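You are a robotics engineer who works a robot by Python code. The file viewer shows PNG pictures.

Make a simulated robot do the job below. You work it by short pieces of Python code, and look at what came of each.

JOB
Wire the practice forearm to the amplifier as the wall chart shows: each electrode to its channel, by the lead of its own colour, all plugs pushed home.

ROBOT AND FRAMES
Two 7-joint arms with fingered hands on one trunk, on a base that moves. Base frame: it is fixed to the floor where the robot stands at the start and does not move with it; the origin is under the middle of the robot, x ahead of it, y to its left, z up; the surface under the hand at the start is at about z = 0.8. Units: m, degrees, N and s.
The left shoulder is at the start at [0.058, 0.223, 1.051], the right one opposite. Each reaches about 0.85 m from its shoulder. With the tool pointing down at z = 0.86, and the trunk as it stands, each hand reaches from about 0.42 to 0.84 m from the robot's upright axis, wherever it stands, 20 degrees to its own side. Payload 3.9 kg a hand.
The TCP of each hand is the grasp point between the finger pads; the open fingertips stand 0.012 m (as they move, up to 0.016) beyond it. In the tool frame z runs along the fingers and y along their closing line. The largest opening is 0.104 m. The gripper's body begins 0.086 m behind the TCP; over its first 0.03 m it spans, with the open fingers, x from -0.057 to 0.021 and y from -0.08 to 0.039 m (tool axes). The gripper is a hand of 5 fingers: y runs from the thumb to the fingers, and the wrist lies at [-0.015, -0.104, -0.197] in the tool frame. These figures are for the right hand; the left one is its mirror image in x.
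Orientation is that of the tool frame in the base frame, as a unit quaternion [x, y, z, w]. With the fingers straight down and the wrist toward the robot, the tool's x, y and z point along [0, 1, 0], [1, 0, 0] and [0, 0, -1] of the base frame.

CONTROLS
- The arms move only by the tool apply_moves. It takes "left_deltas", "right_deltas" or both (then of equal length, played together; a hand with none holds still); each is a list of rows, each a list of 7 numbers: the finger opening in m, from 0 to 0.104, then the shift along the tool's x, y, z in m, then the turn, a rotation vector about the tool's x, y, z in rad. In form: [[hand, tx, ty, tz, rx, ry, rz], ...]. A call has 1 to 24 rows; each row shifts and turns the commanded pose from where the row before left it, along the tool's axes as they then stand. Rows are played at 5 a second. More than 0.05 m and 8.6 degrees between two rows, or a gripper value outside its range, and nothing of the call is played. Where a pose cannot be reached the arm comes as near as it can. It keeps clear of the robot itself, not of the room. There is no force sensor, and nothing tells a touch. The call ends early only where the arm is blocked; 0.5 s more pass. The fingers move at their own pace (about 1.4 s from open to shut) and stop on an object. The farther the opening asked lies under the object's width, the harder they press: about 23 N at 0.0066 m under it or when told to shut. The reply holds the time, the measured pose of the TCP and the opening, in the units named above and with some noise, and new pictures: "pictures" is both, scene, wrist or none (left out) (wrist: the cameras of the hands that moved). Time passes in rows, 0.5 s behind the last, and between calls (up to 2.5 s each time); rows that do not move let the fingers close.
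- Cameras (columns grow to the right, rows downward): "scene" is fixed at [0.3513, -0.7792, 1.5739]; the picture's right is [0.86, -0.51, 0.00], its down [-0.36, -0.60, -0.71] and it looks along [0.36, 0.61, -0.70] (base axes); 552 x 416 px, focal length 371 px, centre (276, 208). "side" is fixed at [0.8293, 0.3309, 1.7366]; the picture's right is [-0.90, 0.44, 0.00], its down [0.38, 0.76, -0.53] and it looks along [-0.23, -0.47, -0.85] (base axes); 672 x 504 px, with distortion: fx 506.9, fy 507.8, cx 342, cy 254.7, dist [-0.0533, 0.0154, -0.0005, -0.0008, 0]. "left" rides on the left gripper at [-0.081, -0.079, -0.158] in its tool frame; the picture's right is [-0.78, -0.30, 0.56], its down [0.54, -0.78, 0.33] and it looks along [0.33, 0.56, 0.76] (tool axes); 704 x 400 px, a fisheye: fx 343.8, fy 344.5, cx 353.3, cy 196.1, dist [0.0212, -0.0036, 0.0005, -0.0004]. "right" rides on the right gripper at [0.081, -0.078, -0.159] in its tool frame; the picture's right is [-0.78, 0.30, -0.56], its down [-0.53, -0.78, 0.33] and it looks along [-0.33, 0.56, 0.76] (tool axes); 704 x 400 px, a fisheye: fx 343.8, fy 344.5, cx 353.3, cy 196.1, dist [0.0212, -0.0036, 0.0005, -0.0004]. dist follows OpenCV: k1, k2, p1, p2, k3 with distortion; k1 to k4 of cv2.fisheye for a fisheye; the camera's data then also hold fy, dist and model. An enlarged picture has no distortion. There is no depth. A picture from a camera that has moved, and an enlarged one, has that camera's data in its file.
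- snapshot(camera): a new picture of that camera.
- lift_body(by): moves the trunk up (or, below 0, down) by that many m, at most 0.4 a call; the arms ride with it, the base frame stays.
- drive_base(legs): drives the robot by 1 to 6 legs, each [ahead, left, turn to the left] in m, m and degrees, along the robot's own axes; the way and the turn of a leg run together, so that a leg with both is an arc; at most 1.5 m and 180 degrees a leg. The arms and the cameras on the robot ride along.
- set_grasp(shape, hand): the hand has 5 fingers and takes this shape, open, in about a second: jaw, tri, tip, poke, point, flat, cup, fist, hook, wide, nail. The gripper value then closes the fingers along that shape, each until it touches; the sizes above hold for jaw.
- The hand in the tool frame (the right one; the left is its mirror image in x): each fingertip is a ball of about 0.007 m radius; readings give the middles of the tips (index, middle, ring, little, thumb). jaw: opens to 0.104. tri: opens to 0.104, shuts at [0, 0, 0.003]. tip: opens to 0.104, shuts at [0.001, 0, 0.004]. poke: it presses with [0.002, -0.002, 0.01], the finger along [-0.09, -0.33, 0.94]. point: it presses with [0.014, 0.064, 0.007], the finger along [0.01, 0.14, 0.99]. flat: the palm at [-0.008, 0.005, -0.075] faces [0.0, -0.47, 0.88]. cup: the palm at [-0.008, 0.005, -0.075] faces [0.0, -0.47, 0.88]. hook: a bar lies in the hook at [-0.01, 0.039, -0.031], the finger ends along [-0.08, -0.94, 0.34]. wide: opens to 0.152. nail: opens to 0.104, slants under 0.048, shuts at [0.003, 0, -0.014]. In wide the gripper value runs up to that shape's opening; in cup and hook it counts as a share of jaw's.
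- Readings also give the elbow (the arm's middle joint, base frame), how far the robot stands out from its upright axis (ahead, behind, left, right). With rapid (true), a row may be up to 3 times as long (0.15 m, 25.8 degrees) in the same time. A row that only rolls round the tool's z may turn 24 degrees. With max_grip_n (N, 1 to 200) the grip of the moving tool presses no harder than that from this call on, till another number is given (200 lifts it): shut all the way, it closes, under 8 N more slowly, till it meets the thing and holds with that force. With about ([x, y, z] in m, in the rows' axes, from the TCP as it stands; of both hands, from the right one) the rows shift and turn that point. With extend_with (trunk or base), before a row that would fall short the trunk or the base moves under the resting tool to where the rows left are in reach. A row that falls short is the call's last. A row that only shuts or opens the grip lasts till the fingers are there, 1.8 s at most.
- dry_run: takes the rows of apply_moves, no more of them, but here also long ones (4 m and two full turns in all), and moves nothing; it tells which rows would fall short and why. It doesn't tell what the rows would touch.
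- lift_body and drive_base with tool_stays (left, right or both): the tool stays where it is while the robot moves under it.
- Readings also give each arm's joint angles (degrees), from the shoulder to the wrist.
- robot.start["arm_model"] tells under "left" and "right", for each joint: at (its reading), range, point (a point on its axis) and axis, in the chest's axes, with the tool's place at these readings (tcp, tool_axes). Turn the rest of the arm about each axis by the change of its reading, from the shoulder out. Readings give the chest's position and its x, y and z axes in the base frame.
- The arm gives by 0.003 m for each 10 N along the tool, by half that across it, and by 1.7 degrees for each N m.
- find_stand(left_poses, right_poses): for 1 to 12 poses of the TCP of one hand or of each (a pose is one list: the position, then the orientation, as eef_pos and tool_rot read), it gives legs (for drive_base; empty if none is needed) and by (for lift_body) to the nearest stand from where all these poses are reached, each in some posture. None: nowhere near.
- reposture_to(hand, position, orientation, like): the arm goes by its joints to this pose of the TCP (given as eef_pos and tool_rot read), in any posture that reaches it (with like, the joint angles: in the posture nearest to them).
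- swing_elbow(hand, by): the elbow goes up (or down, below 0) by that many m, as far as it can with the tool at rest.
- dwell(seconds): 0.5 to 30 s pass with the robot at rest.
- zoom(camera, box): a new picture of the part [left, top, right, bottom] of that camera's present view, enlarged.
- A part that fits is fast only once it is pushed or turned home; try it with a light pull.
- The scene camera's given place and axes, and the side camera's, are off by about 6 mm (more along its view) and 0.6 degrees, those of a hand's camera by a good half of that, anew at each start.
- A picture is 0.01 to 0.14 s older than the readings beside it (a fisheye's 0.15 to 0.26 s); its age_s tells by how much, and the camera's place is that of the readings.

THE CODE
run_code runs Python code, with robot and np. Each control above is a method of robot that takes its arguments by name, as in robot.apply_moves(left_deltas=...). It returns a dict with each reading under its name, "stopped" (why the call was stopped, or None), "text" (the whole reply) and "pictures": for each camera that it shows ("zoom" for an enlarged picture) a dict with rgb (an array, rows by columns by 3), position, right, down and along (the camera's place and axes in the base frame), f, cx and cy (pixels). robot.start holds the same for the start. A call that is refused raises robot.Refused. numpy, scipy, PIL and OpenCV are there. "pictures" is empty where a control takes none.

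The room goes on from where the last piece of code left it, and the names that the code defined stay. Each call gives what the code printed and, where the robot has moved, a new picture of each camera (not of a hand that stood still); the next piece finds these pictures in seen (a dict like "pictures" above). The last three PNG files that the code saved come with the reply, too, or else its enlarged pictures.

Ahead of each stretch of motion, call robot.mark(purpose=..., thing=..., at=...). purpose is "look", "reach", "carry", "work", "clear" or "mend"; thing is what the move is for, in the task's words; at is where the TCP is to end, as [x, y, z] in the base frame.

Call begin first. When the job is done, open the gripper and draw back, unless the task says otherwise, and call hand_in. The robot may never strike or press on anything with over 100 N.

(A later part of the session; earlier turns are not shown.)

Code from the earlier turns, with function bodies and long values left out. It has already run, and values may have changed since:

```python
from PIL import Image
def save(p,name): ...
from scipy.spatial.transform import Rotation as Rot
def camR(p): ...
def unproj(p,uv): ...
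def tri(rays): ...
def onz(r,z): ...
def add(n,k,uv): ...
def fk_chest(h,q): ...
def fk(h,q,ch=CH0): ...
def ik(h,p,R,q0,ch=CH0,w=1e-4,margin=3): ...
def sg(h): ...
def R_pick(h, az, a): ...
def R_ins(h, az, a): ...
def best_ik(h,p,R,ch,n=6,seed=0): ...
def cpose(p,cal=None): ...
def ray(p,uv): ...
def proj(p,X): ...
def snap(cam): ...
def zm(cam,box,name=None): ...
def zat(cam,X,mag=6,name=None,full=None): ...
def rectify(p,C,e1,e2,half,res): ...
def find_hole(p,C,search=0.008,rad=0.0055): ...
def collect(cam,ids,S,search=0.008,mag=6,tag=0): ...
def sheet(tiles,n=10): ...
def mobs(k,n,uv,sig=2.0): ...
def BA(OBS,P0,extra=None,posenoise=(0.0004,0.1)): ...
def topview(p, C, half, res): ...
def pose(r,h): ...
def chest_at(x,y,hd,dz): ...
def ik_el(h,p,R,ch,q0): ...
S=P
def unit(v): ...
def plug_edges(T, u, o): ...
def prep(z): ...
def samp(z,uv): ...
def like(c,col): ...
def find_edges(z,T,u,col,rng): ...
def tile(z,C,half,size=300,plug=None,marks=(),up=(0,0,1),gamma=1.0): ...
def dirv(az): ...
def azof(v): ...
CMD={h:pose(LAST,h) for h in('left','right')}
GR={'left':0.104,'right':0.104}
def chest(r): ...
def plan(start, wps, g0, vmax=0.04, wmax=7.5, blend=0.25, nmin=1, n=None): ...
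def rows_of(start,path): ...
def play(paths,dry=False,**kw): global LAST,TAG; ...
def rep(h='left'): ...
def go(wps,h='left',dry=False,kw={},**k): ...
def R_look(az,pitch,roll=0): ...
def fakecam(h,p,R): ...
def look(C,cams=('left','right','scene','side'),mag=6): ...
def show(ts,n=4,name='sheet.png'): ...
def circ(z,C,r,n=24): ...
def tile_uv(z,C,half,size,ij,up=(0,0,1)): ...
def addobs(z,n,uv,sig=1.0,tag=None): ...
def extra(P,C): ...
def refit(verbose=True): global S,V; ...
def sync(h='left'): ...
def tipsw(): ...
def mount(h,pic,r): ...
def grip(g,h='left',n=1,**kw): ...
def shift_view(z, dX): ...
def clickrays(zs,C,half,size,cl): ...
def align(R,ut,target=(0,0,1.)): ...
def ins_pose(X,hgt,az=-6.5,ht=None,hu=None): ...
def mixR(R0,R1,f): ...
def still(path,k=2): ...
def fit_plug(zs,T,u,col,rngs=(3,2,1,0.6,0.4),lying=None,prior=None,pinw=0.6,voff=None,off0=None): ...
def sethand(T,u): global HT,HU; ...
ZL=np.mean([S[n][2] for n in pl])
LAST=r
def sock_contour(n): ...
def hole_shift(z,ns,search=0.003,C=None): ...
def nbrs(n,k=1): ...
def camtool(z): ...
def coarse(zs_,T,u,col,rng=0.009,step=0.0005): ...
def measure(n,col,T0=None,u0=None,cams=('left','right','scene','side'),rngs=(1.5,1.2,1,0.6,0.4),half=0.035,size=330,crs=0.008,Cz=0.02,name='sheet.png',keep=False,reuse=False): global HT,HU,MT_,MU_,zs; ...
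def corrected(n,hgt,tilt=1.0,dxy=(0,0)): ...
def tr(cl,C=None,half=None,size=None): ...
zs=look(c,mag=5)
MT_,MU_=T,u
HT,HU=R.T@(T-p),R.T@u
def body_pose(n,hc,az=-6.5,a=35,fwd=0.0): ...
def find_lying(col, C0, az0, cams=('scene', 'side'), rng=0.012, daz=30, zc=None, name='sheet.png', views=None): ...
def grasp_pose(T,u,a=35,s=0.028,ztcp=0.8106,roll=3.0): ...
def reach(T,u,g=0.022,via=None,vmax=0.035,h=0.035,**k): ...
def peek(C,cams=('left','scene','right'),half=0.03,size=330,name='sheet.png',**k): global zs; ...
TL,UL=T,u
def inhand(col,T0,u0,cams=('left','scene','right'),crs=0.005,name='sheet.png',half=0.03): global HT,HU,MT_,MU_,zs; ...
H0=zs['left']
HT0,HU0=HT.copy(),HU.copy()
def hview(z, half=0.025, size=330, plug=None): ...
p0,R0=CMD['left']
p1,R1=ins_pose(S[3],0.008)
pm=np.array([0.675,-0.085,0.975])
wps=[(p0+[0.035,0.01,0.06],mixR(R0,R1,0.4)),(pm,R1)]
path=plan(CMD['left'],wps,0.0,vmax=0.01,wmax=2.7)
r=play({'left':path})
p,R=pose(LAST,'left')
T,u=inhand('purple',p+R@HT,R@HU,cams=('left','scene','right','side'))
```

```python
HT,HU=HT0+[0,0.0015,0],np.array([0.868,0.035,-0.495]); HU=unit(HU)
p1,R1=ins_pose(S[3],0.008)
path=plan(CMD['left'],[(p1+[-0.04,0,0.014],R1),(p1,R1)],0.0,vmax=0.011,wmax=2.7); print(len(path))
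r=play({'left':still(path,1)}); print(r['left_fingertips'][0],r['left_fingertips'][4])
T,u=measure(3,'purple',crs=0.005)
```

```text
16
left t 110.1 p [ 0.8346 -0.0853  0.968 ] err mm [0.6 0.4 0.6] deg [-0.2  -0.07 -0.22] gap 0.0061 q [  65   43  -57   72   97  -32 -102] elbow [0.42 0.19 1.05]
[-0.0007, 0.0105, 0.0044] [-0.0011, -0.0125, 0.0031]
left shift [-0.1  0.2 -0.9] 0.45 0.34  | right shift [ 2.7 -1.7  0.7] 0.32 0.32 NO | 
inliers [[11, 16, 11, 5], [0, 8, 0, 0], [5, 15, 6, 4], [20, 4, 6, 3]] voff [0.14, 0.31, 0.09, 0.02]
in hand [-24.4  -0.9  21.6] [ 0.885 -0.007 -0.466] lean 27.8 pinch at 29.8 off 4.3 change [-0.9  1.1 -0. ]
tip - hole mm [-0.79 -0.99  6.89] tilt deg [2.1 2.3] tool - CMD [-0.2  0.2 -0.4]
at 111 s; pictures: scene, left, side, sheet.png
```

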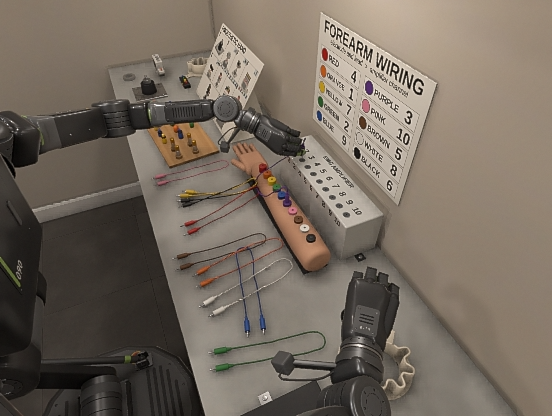

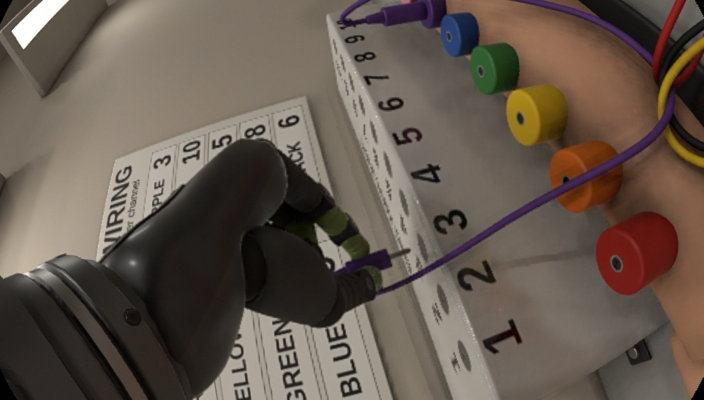

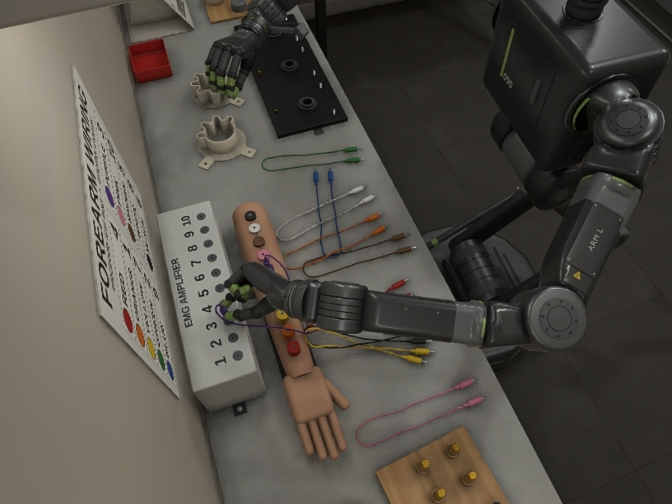

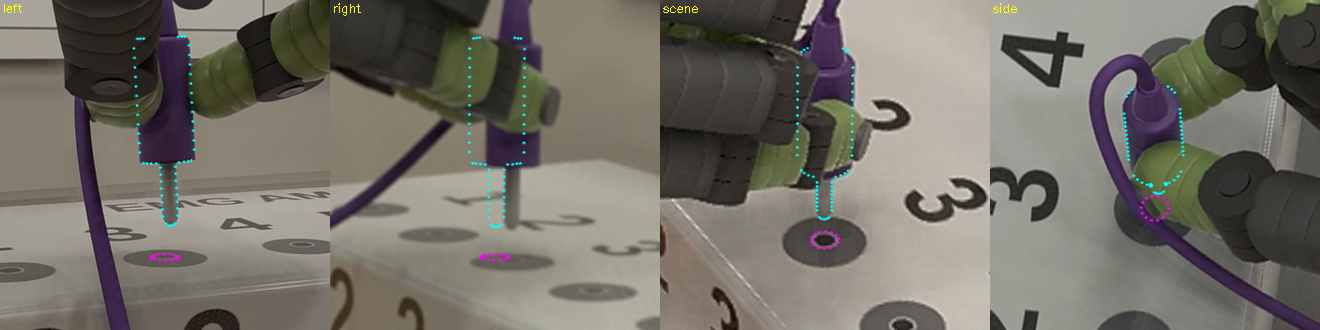

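```python
RSH=np.array([0.0027,-0.0017,0.0007])
def fixviews(zs,n):
    global RSH
    for c,z in zs.items():
        if c=='left':
            off,s1,s2=hole_shift(z,nbrs(n),0.004); ok=s1>0.12 and s1>1.05*s2
            if ok: shift_view(z,-off)
            print('L',(off*1000).round(1),'%.2f %.2f'%(s1,s2),'' if ok else 'NO',end=' | ')
        if c=='right':
            shift_view(z,-RSH); off,s1,s2=hole_shift(z,nbrs(n,2),0.0025); ok=s1>0.1 and s1>1.0*s2 and np.linalg.norm(off)<0.0024
            if ok: shift_view(z,-off); RSH=RSH+off*0.7
            else: z['w']=0.3
            print('R',(off*1000).round(1),'%.2f %.2f'%(s1,s2),'' if ok else 'NO',end=' | ')
    print()
def measure(n,col,T0=None,u0=None,cams=('left','right','scene','side'),rngs=(1.5,1.2,1,0.6,0.4),half=0.033,size=330,crs=0.005,Cz=0.02,name='sheet.png',keep=False,reuse=False):
    global zs,HT,HU,MT_,MU_
    X=S[n]; C=X+[0,0,Cz]
    if not reuse: zs=look(C,cams); fixviews(zs,n)
    p,R=camtool(zs['left']); zz=list(zs.values())
    T=p+R@HT if T0 is None else T0; u=R@HU if u0 is None else u0
    if 'side' in zs: zs['side']['w']=0.6
    if crs: T=coarse(zz,T,u,col,crs)
    T,u,q=fit_plug(zz,T,u,col,rngs=rngs,voff=[{'left':0.3,'right':0.4,'scene':0.15,'side':0.15}[c] for c in zs])
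    print('inliers',q,'voff',[round(float(np.linalg.norm(z['off'])*1000),2) for z in zz])
    ht,hu=R.T@(T-p),R.T@u; c=np.array([0,0,0.004]); s=(c-ht)@hu; dd=ht+hu*s-c
    print('in hand',(ht*1000).round(1),hu.round(3),'lean %.1f'%np.degrees(np.arctan2(-hu[2],hu[0])),'pinch at %.1f out %.1f'%(s*1000,dd@unit([-hu[2],0,hu[0]])*1000),'change',((ht-HT)*1000).round(1))
    if not keep and 0.016<s<0.04 and np.linalg.norm(dd)<0.009: HT,HU=ht,hu
    print('TIP-HOLE mm',((T-X)*1000).round(2),'tilt deg',np.degrees(u[:2]).round(1),'tool-CMD',((p-CMD['left'][0])*1000).round(1))
    MT_,MU_=T,u
    show([tile(z,C,half,size,plug=(T+z.get('off',0),u),marks=[sock_contour(n)[0][28:56:2]],gamma=0.8) for z in zz],4 if size<=330 else 2,name)
    return T,u
p1,R1=corrected(3,0.0015)
r=play({'left':still(plan(CMD['left'],[(p1,R1)],0.0,n=3),2)})
T,u=measure(3,'purple',crs=0.003)
```

```text
left t 112.0 p [ 0.835  -0.0858  0.9609] err mm [ 1.3  0.2 -0.9] deg [ 0.34 -0.19 -0.3 ] gap 0.0062 q [  65   44  -59   73   94  -30 -101] elbow [0.42 0.19 1.05]
L [-0.7 -0.7 -1.6] 0.32 0.27  | R [ 0.7 -0.9 -1.5] 0.31 0.30  | 
inliers [[12, 16, 10, 5], [5, 16, 8, 5], [6, 10, 2, 2], [19, 12, 0, 2]] voff [0.2, 0.5, 0.04, 0.06]
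in hand [-23.9  -0.9  22. ] [ 0.884 -0.006 -0.467] lean 27.9 pinch at 29.5 out 4.8 change [0.5 0.  0.4]
TIP-HOLE mm [0.48 0.2  1.8 ] tilt deg [-0.1 -0.4] tool-CMD [-0.4  0.3 -0.4]
at 112 s; pictures: scene, left, side, sheet.png
```

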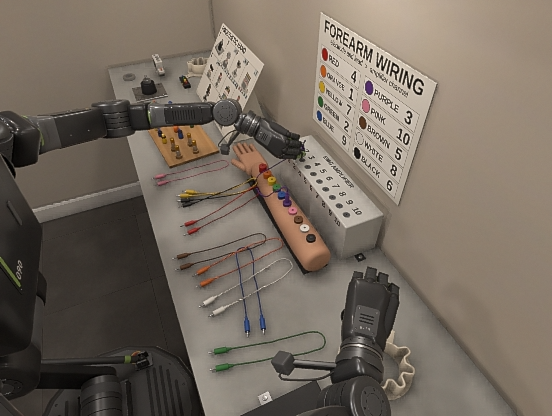

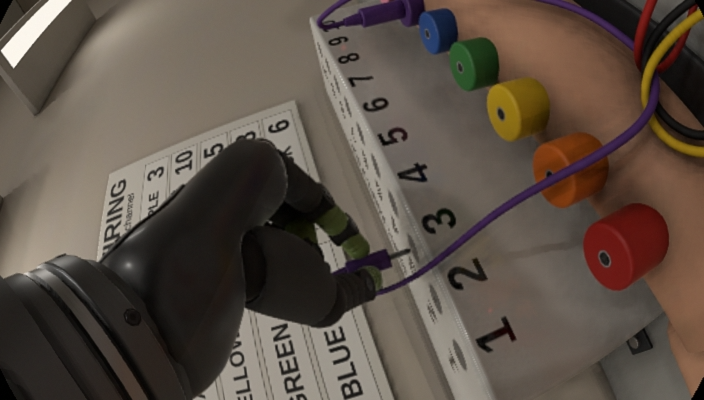

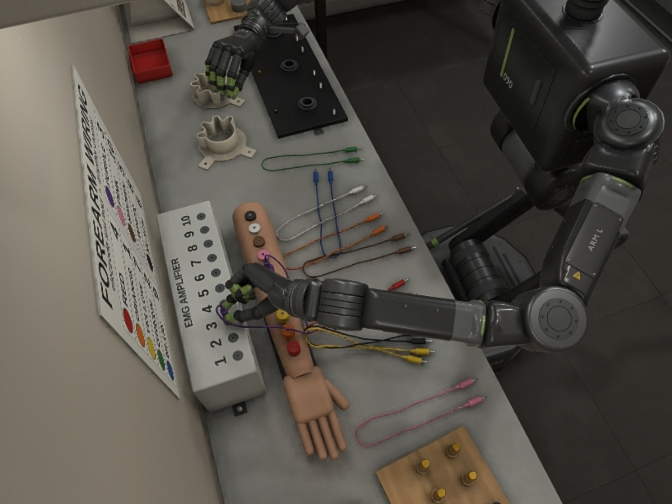

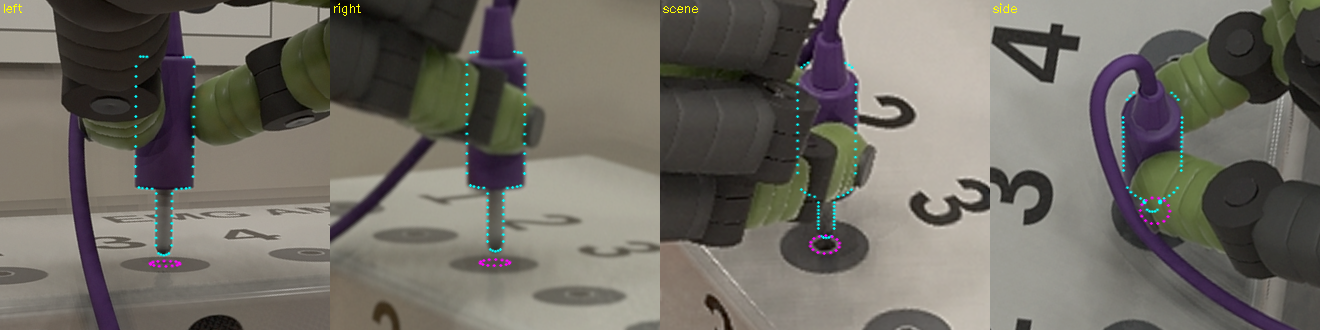

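```python
robot.mark(purpose='work',thing='push the purple plug home in channel 3',at=(S[3]+[0,0,0.016]).round(3).tolist())
p1,R1=corrected(3,0.0,tilt=0,dxy=(0.0002,0))
r=play({'left':[(p1+[0,0,dz],R1,0.0) for dz in (0.001,0,-0.001,-0.002,-0.003,-0.003,-0.003)]}); print(r['left_fingertips'][0],r['left_fingertips'][4])
T,u=measure(3,'purple',crs=0.003)
```

```text
left t 113.5 p [ 0.8344 -0.0871  0.9561] err mm [ 1.  -0.9 -0.9] deg [ 0.28 -0.18 -0.21] gap 0.0065 q [  65   43  -59   73   94  -30 -101] elbow [0.42 0.19 1.05]
[-0.0011, 0.0096, 0.0046] [-0.0015, -0.0114, 0.0025]
L [-0.5 -0.2 -2.1] 0.35 0.28  | R [-0.8  0.  -2.3] 0.31 0.30 NO | 
inliers [[11, 16, 10, 0], [6, 16, 9, 4], [5, 13, 2, 2], [18, 12, 3, 1]] voff [0.12, 0.12, 0.01, 0.02]
in hand [-24.6  -1.4  21. ] [ 0.901  0.002 -0.434] lean 25.7 pinch at 29.5 out 4.7 change [-0.7 -0.4 -1. ]
TIP-HOLE mm [-0.11  0.04 -2.26] tilt deg [ 2.  -1.1] tool-CMD [ 0.5 -0.2  0.5]
at 114 s; pictures: scene, left, side, sheet.png
```

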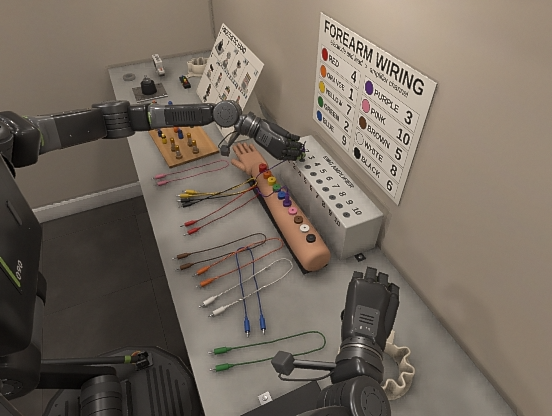

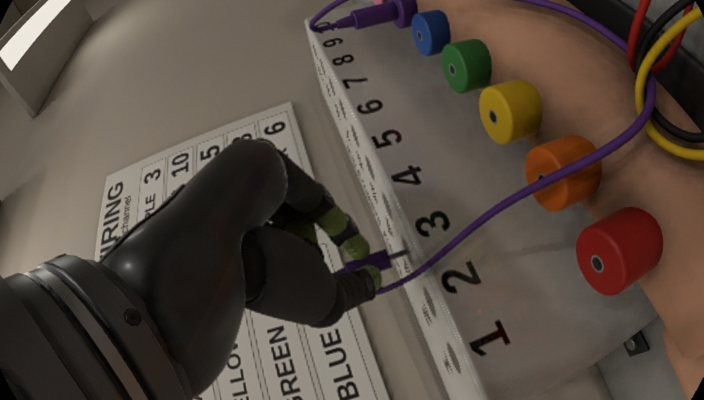

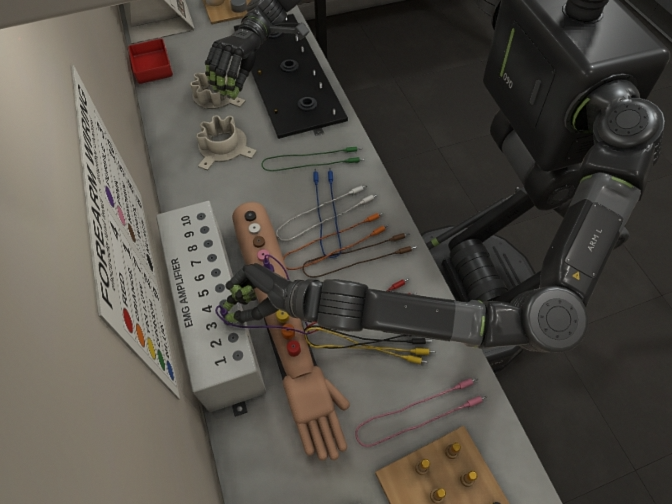

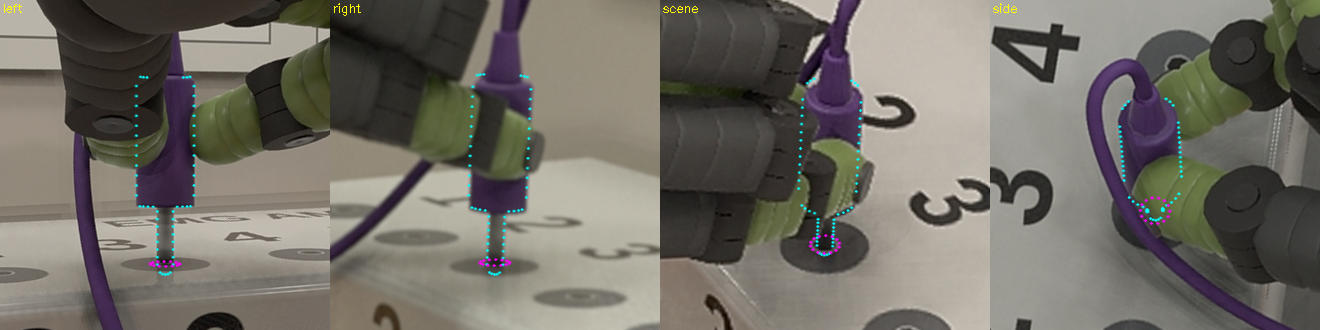

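```python
zc=zat('side',[0.83,0.02,0.92]); zc2=zat('scene',[0.83,0.02,0.92])
Cq=np.array([0.8305,0.0198,0.9282]); show([tile(z,Cq,0.02,300,marks=[Cq,Cq-[0,0,0.01],Cq-[0,0,0.02]]) for z in(zc,zc2)],2,'a.png')
robot.mark(purpose='mend',thing='purple lead, second plug: seat it in the middle of the pinch against the amplifier corner',at=[0.815,0.027,0.918])
p0,R0=CMD['left']; AZ=-6.5-28
HT=HT+0; p1,R1=ins_pose(Cq-dirv(AZ)*0.016,-0.042,az=AZ)
wps=[(p0+[0,0,0.012],R0),(p0+[-0.025,0.05,0.016],mixR(R0,R1,0.4)),(p1+[-0.003,0.002,0.045],R1),(p1,R1)]
path=plan(CMD['left'],wps,0.0,vmax=0.008,wmax=2.0); print(len(path))
r=play({'left':still(path,1)}); print(r['left_fingertips'][0],r['left_fingertips'][4])
p,R=pose(LAST,'left')
T,u=inhand('purple',p+R@HT,R@HU,cams=('left','scene','side','right'),crs=0.004)
```

```text
25
left t 120.3 p [0.8089 0.0315 0.9186] err mm [-0.9 -1.   1.1] deg [-0.24  0.   -0.2 ] gap 0.0065 q [  66   38  -40   30  123  -81 -165] elbow [0.43 0.16 1.05]
[-0.0011, 0.0096, 0.0046] [-0.0015, -0.0114, 0.0025]
[[11, 12, 10, 5], [12, 16, 7, 5], [10, 1, 1, 3], [0, 3, 0, 0]] voff [1.3, 0.0, 0.0, 0.3]
in hand [-24.2  -0.7  22. ] [ 0.902 -0.006 -0.432] lean 25.6 pinch at 28.6 off [2.9 0.  6.1] tips apart 21.1
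at 120 s; pictures: scene, left, side, a.png, sheet.png
```

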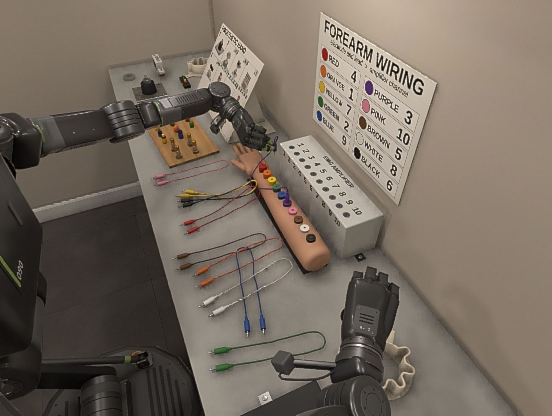

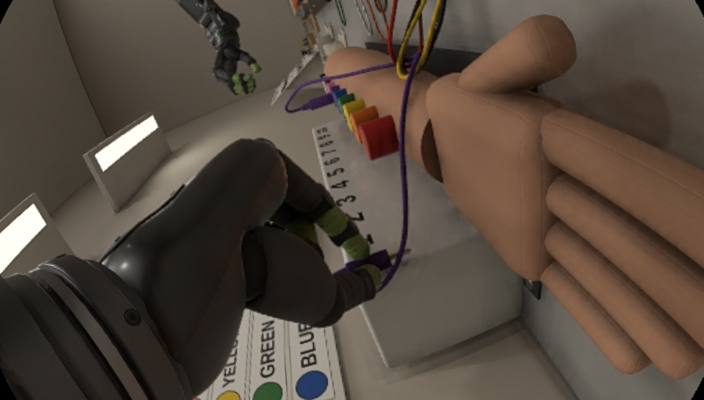

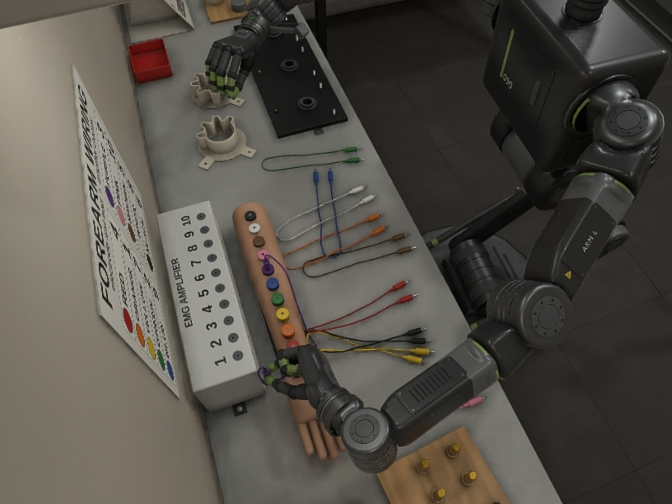

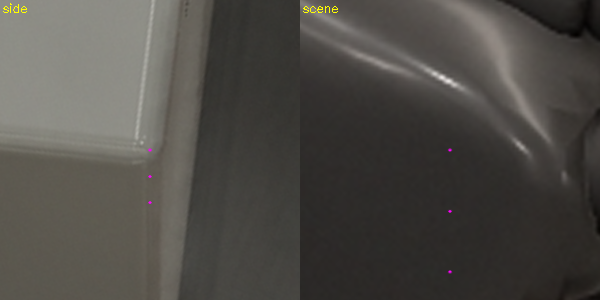

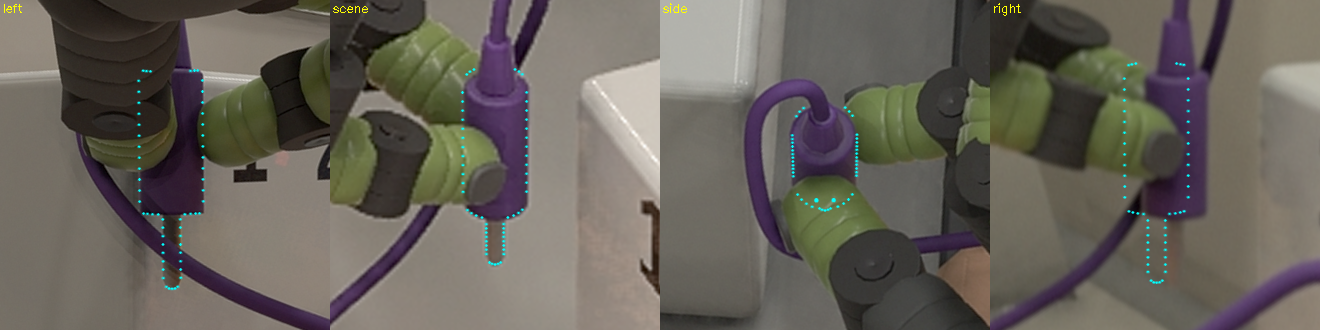

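```python
f=dirv(AZ); Cc_=Cq+0.001*dirv(-6.5)-0.001*dirv(83.5)
tgt=Cc_-0.0085*f; tgt[2]=T[2]
p0,R0=CMD['left']; D=align(np.eye(3),u); p1=tgt+D@(p0-T); R1=D@R0; print((p1-p0)*1000,np.degrees(u[:2]))
r=play({'left':plan(CMD['left'],[(p1+f*0.001,R1)],0.0,n=4)})
r=play({'left':[(p1+f*d,R1,0.0) for d in (0.002,0.0035,0.005,0.0065,0.008,0.008,0.008)]},max_grip_n=3); print(r['left_fingertips'][0],r['left_fingertips'][4])
T,u=inhand('purple',tgt,np.array([0,0,1.]),cams=('left','scene','side'),crs=0.003); print((T-tgt)*1000,np.degrees(u[:2]))
```

```text
[ 7.7566 -3.7127  0.0336] [0.1465 0.5415]
left t 121.6 p [0.8188 0.0295 0.9175] err mm [0.4 1.3 0. ] deg [-0.34  0.07 -0.03] gap 0.0054 q [  69   35  -41   22  121  -82 -168] elbow [0.44 0.15 1.06]
left t 123.2 p [0.8238 0.0289 0.9172] err mm [-0.3  4.7 -0.3] deg [ 0.37 -0.04  0.11] gap 0.0026 q [  72   33  -42   16  120  -84 -170] elbow [0.45 0.13 1.07]
[-0.0012, 0.0069, 0.0039] [-0.0017, -0.0132, 0.0039]
[[2, 8, 3, 0], [4, 3, 0, 0], [0, 0, 0, 0]] voff [0.1, 0.0, 0.0]
in hand [-25.4   3.3  20.6] [ 0.875 -0.01  -0.485] lean 29.0 pinch at 29.1 off [1.5 6.1 2.6] tips apart 20.1
[ 2.1245 -0.6862 -2.3719] [-2.6388  1.691 ]
at 123 s; pictures: scene, left, side, sheet.png
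```

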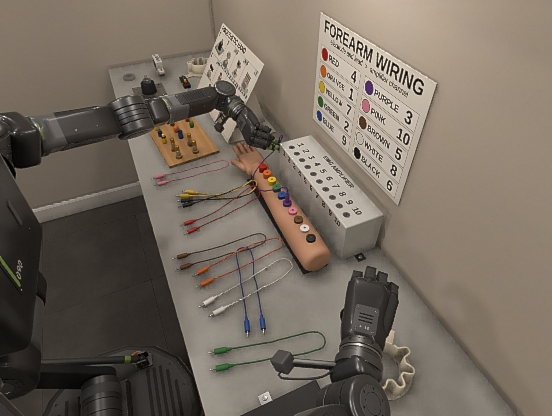

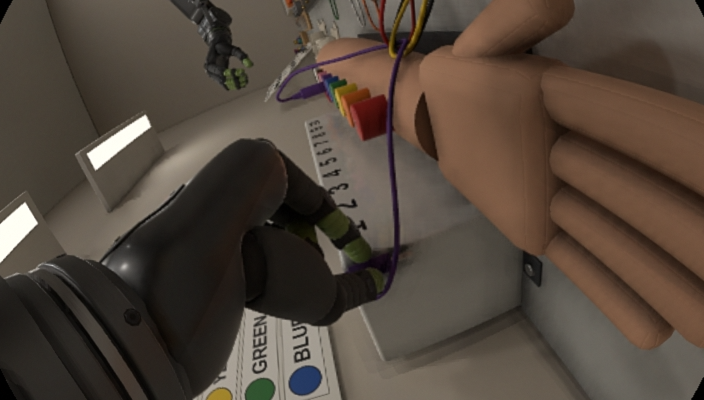

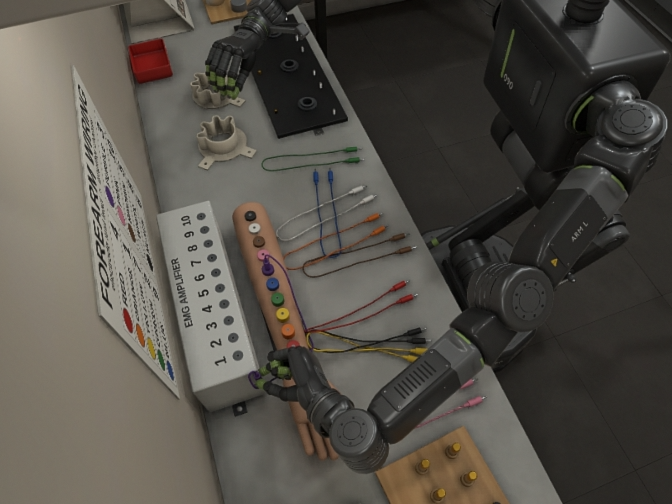

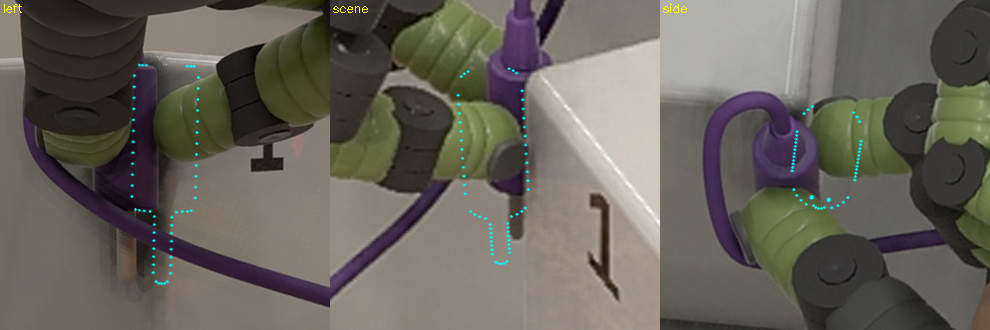

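```python
T,u=inhand('purple',tgt+[0.0045,0.005,0],np.array([0,0,1.]),cams=('left','scene','side'),crs=0.004,half=0.025); print((T-tgt)*1000,np.degrees(u[:2]),T,Cc_)
z=zs['side']; im=topview(z,np.array([0.8305,0.0198,0.9282]),0.02,0.0001).copy()
for k in range(0,401,50): im[k,::4]=(0,255,255); im[::4,k]=(0,255,255)
im2=topview(zs['scene'],np.array([0.8305,0.0198,0.9282]),0.02,0.0001).copy()
for k in range(0,401,50): im2[k,::4]=(0,255,255); im2[::4,k]=(0,255,255)
Image.fromarray(np.hstack([im,im2])).save('a.png')
```

```text
[[6, 12, 3, 2], [1, 8, 2, 0], [18, 3, 0, 0]] voff [0.2, 0.0, 0.0]
in hand [-24.1  -2.6  22.6] [ 0.909 -0.017 -0.416] lean 24.6 pinch at 28.4 off [3.2 0.1 6.9] tips apart 20.1
[ 7.6587  2.9362 -2.049 ] [ 1.2278 -0.4318] [0.832  0.0264 0.8843] [0.8314 0.0187 0.9282]
at 123 s; pictures: sheet.png, a.png
```

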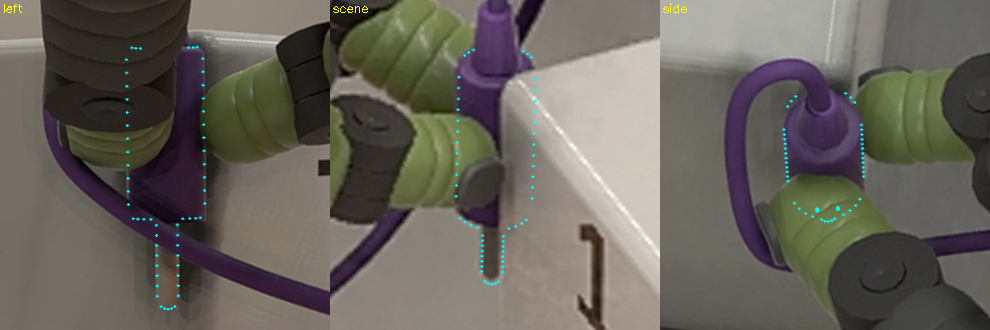

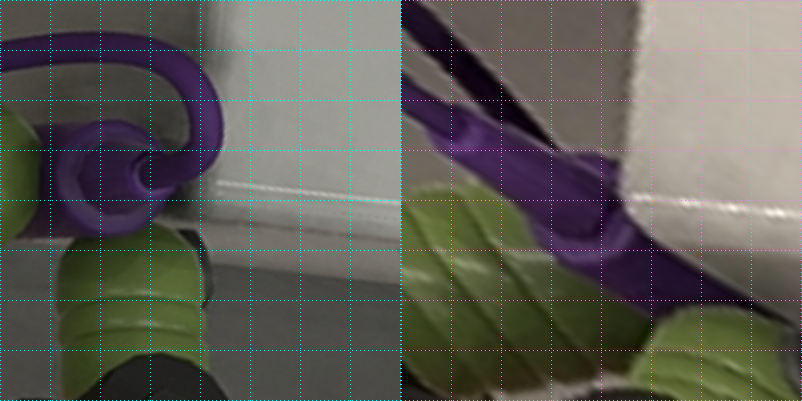

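```python
Cc_=np.array([0.8315,0.0170,0.9282]); lat=dirv(AZ+90)
p0,R0=CMD['left']
r=play({'left':[(p0-f*a-lat*b,R0,0.0) for a,b in ((0.002,0),(0.005,0),(0.008,0.001),(0.0105,0.0025),(0.0105,0.0025),(0.0105,0.0025))]}); print(r['left_fingertips'][0],r['left_fingertips'][4])
def cornerrep():
    c=MT_+MU_*0.028-Cc_; print('plug from corner: ahead %.1f left %.1f'%(c@f*1000,c@lat*1000),'tilt',np.degrees([MU_@f,MU_@lat]).round(1))
T,u=inhand('purple',np.array([0.823,0.023,0.885]),np.array([0,0,1.]),cams=('left','scene','side'),crs=0.006,half=0.025); cornerrep()
```

```text
left t 124.7 p [0.8146 0.0269 0.9173] err mm [ 0.5 -1.2 -0.2] deg [ 0.22 -0.26 -0.18] gap 0.0018 q [  67   37  -40   28  121  -80 -165] elbow [0.43 0.16 1.06]
[-0.0026, 0.0051, 0.0027] [0.0, -0.008, 0.0026]
[[1, 9, 0, 0], [0, 0, 0, 0], [0, 8, 0, 1]] voff [0.1, 0.0, 0.0]
in hand [-23.6  -3.7  26.3] [ 0.892  0.048 -0.449] lean 26.7 pinch at 30.6 off [ 5.  -0.8  9.9] tips apart 13.4
plug from corner: ahead -8.9 left 0.0 tilt [-0.9 -3.5]
at 125 s; pictures: scene, left, side, sheet.png
```

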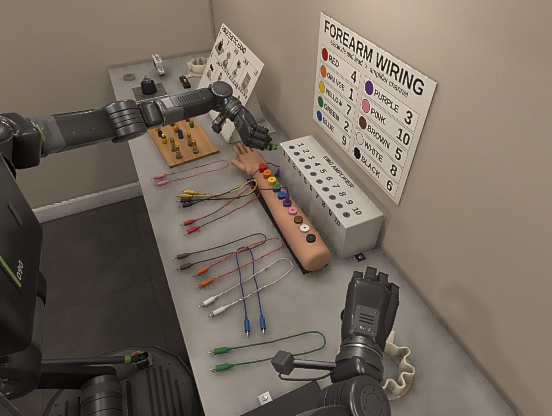

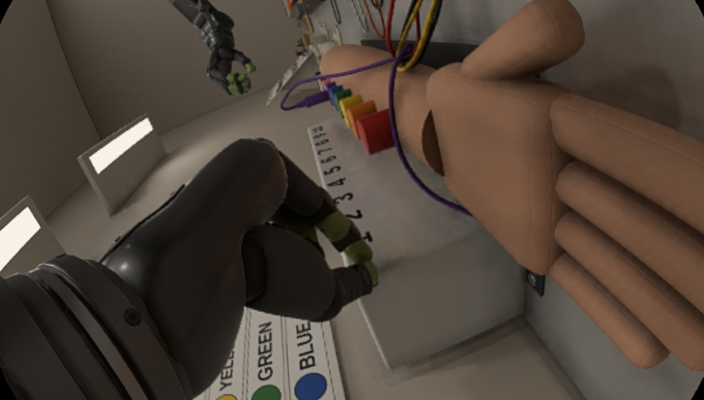

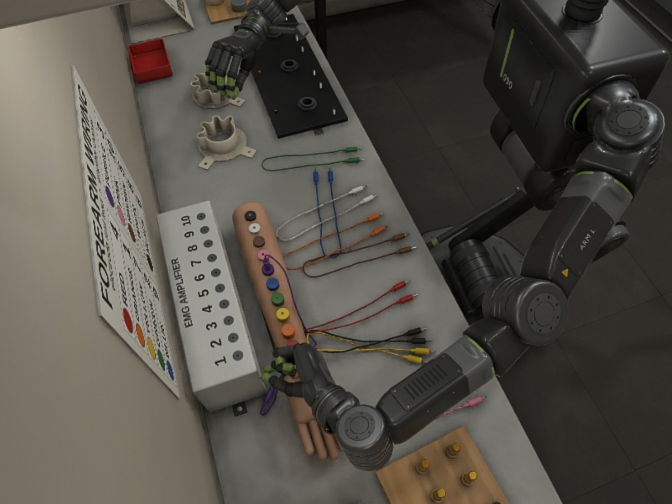

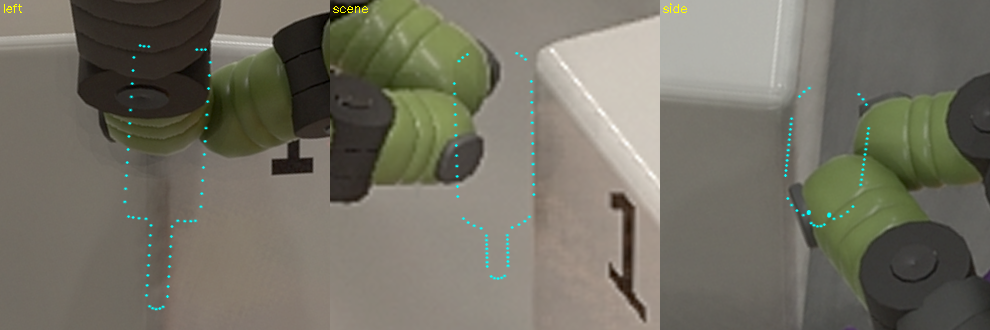

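```python
fs=snap('side'); Xd=onz(ray(fs,(268,401)),0.812); print(Xd)
Cd=Xd+[-0.01,-0.02,0.015]; zs={c:zat(c,Cd,6 if c!='left' else 2.0) for c in('left','right','scene','side')}
show([tile(z,Cd,0.07,420,gamma=0.65) for z in zs.values()],2)
```

```text
[0.8327 0.0387 0.812 ]
at 125 s; pictures: sheet.png
```

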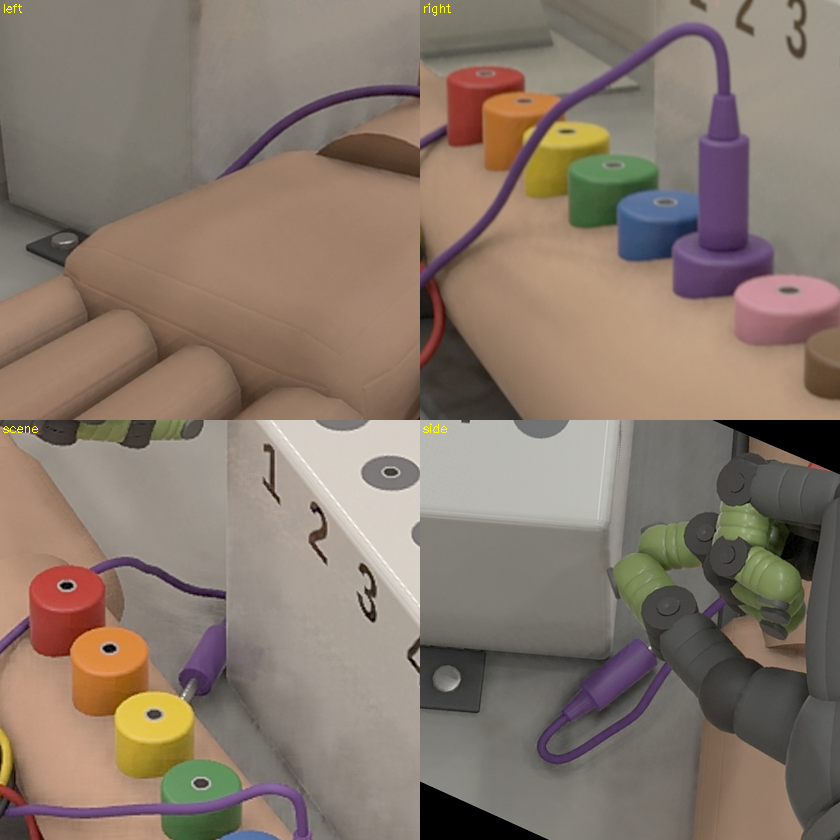

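```python
def match_curve(zA,ptsA,zB,polyB):
    # ptsA, polyB in picture pixels; returns 3d points
    pb=np.array(polyB,float); t=np.linspace(0,len(pb)-1,300); PB=np.c_[np.interp(t,range(len(pb)),pb[:,0]),np.interp(t,range(len(pb)),pb[:,1])]
    rb=[ray(zB,q) for q in PB]; out=[]
    for a in ptsA:
        ra=ray(zA,a); res=[tri([ra,b]) for b in rb]; k=int(np.argmin([e[0] for X,e in res])); out.append((res[k][0],res[k][1][0],k))
    return out
tu=lambda c,ij:tile_uv(zs[c],Cd,0.07,420,ij)
sc=[tu('scene',ij) for ij in [(98,149),(115,143),(135,143),(155,152),(175,163),(200,171),(224,175)]]
lf=[tu('left',ij) for ij in [(419,92),(390,90),(360,93),(330,99),(300,112),(270,132),(245,155),(220,179)]]
for X,e,k in match_curve(zs['scene'],sc,zs['left'],lf): print(X,round(e*1000,1),k)
sd=[tu('side',ij) for ij in [(305,182),(285,200),(248,243),(235,265),(218,293),(180,318),(135,340),(122,325),(150,292)]]
for X,e,k in match_curve(zs['left'],lf,zs['side'],sd): print('L-side',X,round(e*1000,1),k)
print(onz(ray(zs['side'],tu('side',(150,292))),ZL),onz(ray(zs['side'],tu('side',(228,228))),ZL),onz(ray(zs['side'],sd[6]),0.803))
```

```text
[0.7803 0.0176 0.8701] 0.0 116
[0.7892 0.0224 0.8658] 0.0 169
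[0.806  0.0394 0.8476] 0.3 299
[0.81   0.0337 0.8455] 0.9 299
[0.814  0.0276 0.843 ] 1.1 299
[0.819  0.021  0.8409] 2.2 299
[0.8239 0.0153 0.8394] 3.8 299
L-side [0.7757 0.0191 0.8708] 17.5 0
L-side [0.7794 0.0199 0.8711] 13.8 0
L-side [0.7833 0.0207 0.8702] 9.8 0
L-side [0.7872 0.0217 0.8686] 5.7 0
L-side [0.791  0.0225 0.8652] 1.3 0
L-side [0.7972 0.026  0.8594] 0.0 30
L-side [0.8029 0.0301 0.8526] 0.0 51
L-side [0.8086 0.0346 0.8454] 0.0 69
[0.8434 0.0403 0.8055] [0.8163 0.0181 0.8055] [0.8488 0.0564 0.803 ]
at 125 s; pictures: none, as the robot has not moved
```

```python
c=np.array([0.7885,0.0218,0.8665]); Rg=R_ins('left',14,62); pg=c-Rg@np.array([-0.0005,-0.001,0.004])
robot.mark(purpose='mend',thing='purple lead, second plug: draw it out from the corner by its cable',at=pg.round(3).tolist())
p0,R0=CMD['left']
wps=[(p0+[-0.018,0,0.004],mixR(R0,Rg,0.35),0.012),(pg+[-0.003,0,0.04],Rg,0.014),(pg+[0,0,0.001],Rg,0.014)]
r=play({'left':still(plan(CMD['left'],wps,0.008,vmax=0.015),1)}); tw=tipsw(); print(tw)
peek(c,cams=('left','right','scene','side'),marks=[tw,c])
```

```text
left t 128.8 p [0.7884 0.0199 0.8738] err mm [ 1.1 -0.6  2.5] deg [-0.08 -0.22 -0.29] gap 0.0129 q [ 67  50 -66  68  92 -46 -69] elbow [0.4  0.22 1.07]
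[[0.7924 0.007  0.8699]
 [0.7858 0.0335 0.8707]]
at 129 s; pictures: scene, left, side, sheet.png
```

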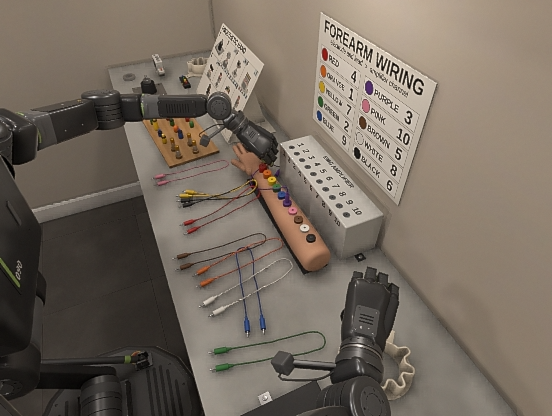

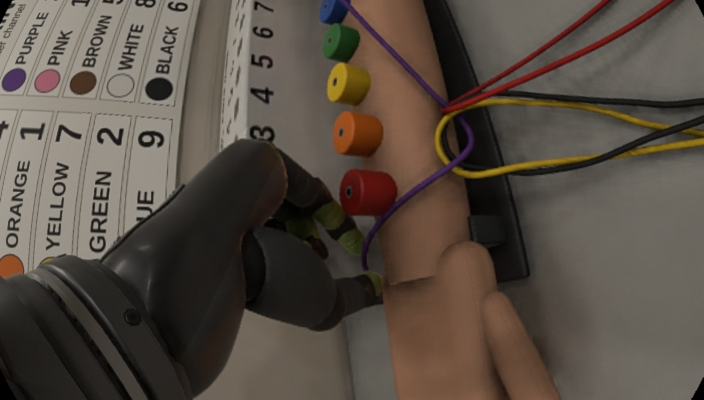

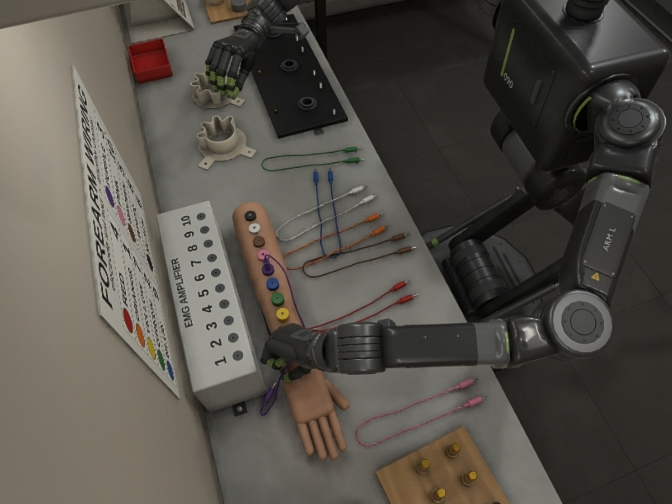

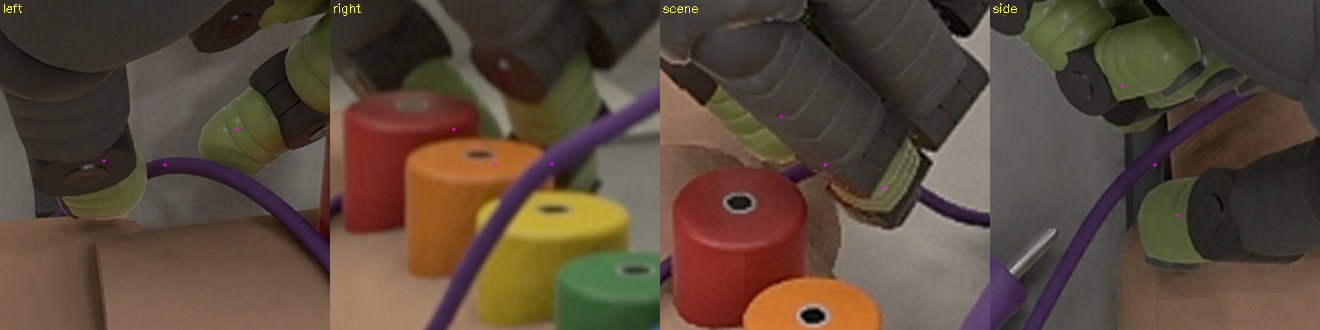

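```python
p0,R0=CMD['left']; p0=p0+[0,0.0005,-0.0025]
r=play({'left':[(p0,R0,0.012),(p0,R0,0.0),(p0,R0,0.0)]},max_grip_n=6); print(r['left_fingertips'][0],r['left_fingertips'][4])
wps=[(p0+[-0.005,0.003,0.035],R0),(p0+[-0.05,0.003,0.05],R0),(np.array([0.685,0.012,0.90]),R0)]
r=play({'left':still(plan(CMD['left'],wps,0.0,vmax=0.012),2)})
Cd=np.array([0.77,0.015,0.855]); zs={c:zat(c,Cd,6 if c!='left' else 2.0) for c in('left','right','scene','side')}
show([tile(z,Cd,0.08,330,gamma=0.65) for z in zs.values()],4)
```

```text
left t 130.6 p [0.7894 0.0228 0.8724] err mm [2.1 1.8 3.6] deg [-0.09 -0.34 -0.19] gap 0.0 q [ 67  50 -66  68  92 -46 -69] elbow [0.4  0.21 1.07]
[-0.0005, 0.0056, 0.0044] [0.0019, -0.0086, 0.0039]
left t 134.1 p [0.685  0.0125 0.8995] err mm [ 0.   0.5 -0.5] deg [-0.19 -0.24 -0.32] gap 0.0 q [ 65  66 -68  99  82 -42 -46] elbow [0.34 0.28 1.1 ]
at 134 s; pictures: scene, left, side, sheet.png
```

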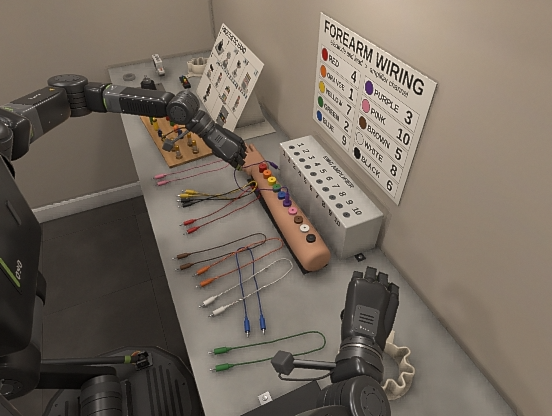

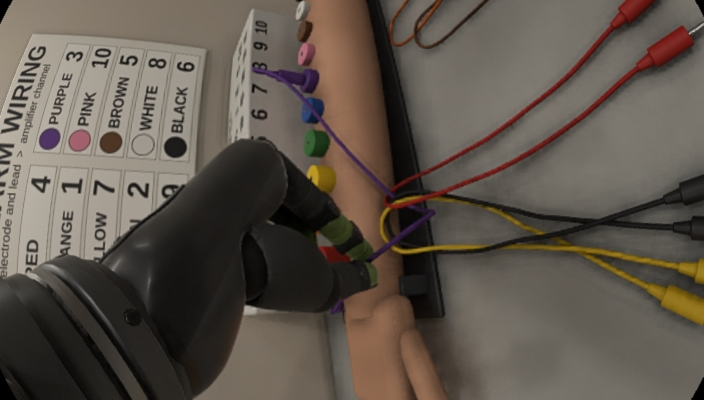

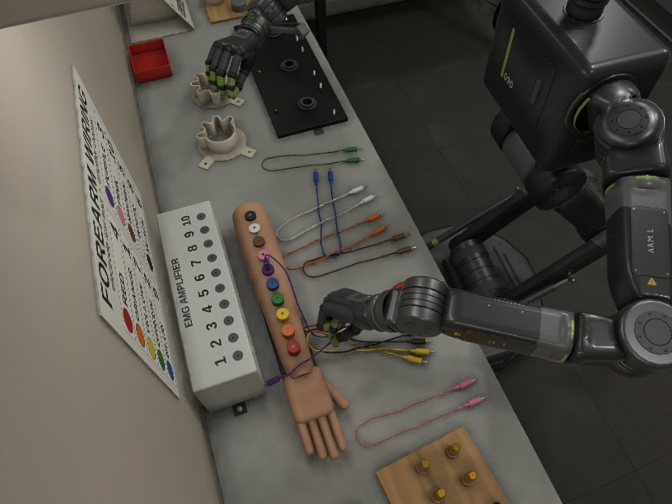

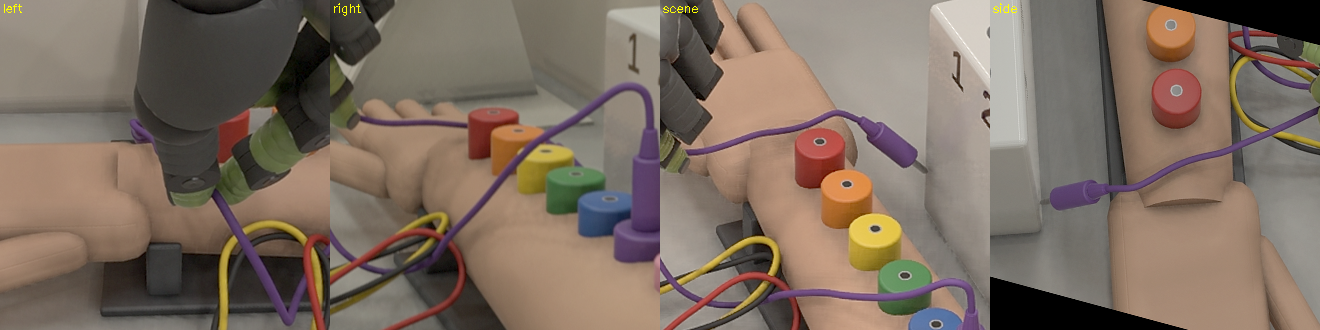

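```python
p0,R0=CMD['left']
r=play({'left':still(plan(CMD['left'],[(p0+[-0.014,-0.004,0.002],R0)],0.0,n=3),3)})
zs={c:zat(c,Cd,6 if c!='left' else 2.0) for c in('right','scene','side')}
show([tile(z,Cd+[0.015,0,0],0.06,400,gamma=0.65) for z in zs.values()],4)
```

```text
left t 136.0 p [0.6728 0.0088 0.9007] err mm [ 1.8  0.8 -1.3] deg [-0.05 -0.44 -0.3 ] gap 0.0 q [ 64  68 -68 103  79 -42 -43] elbow [0.34 0.29 1.1 ]
at 136 s; pictures: scene, left, side, sheet.png
```

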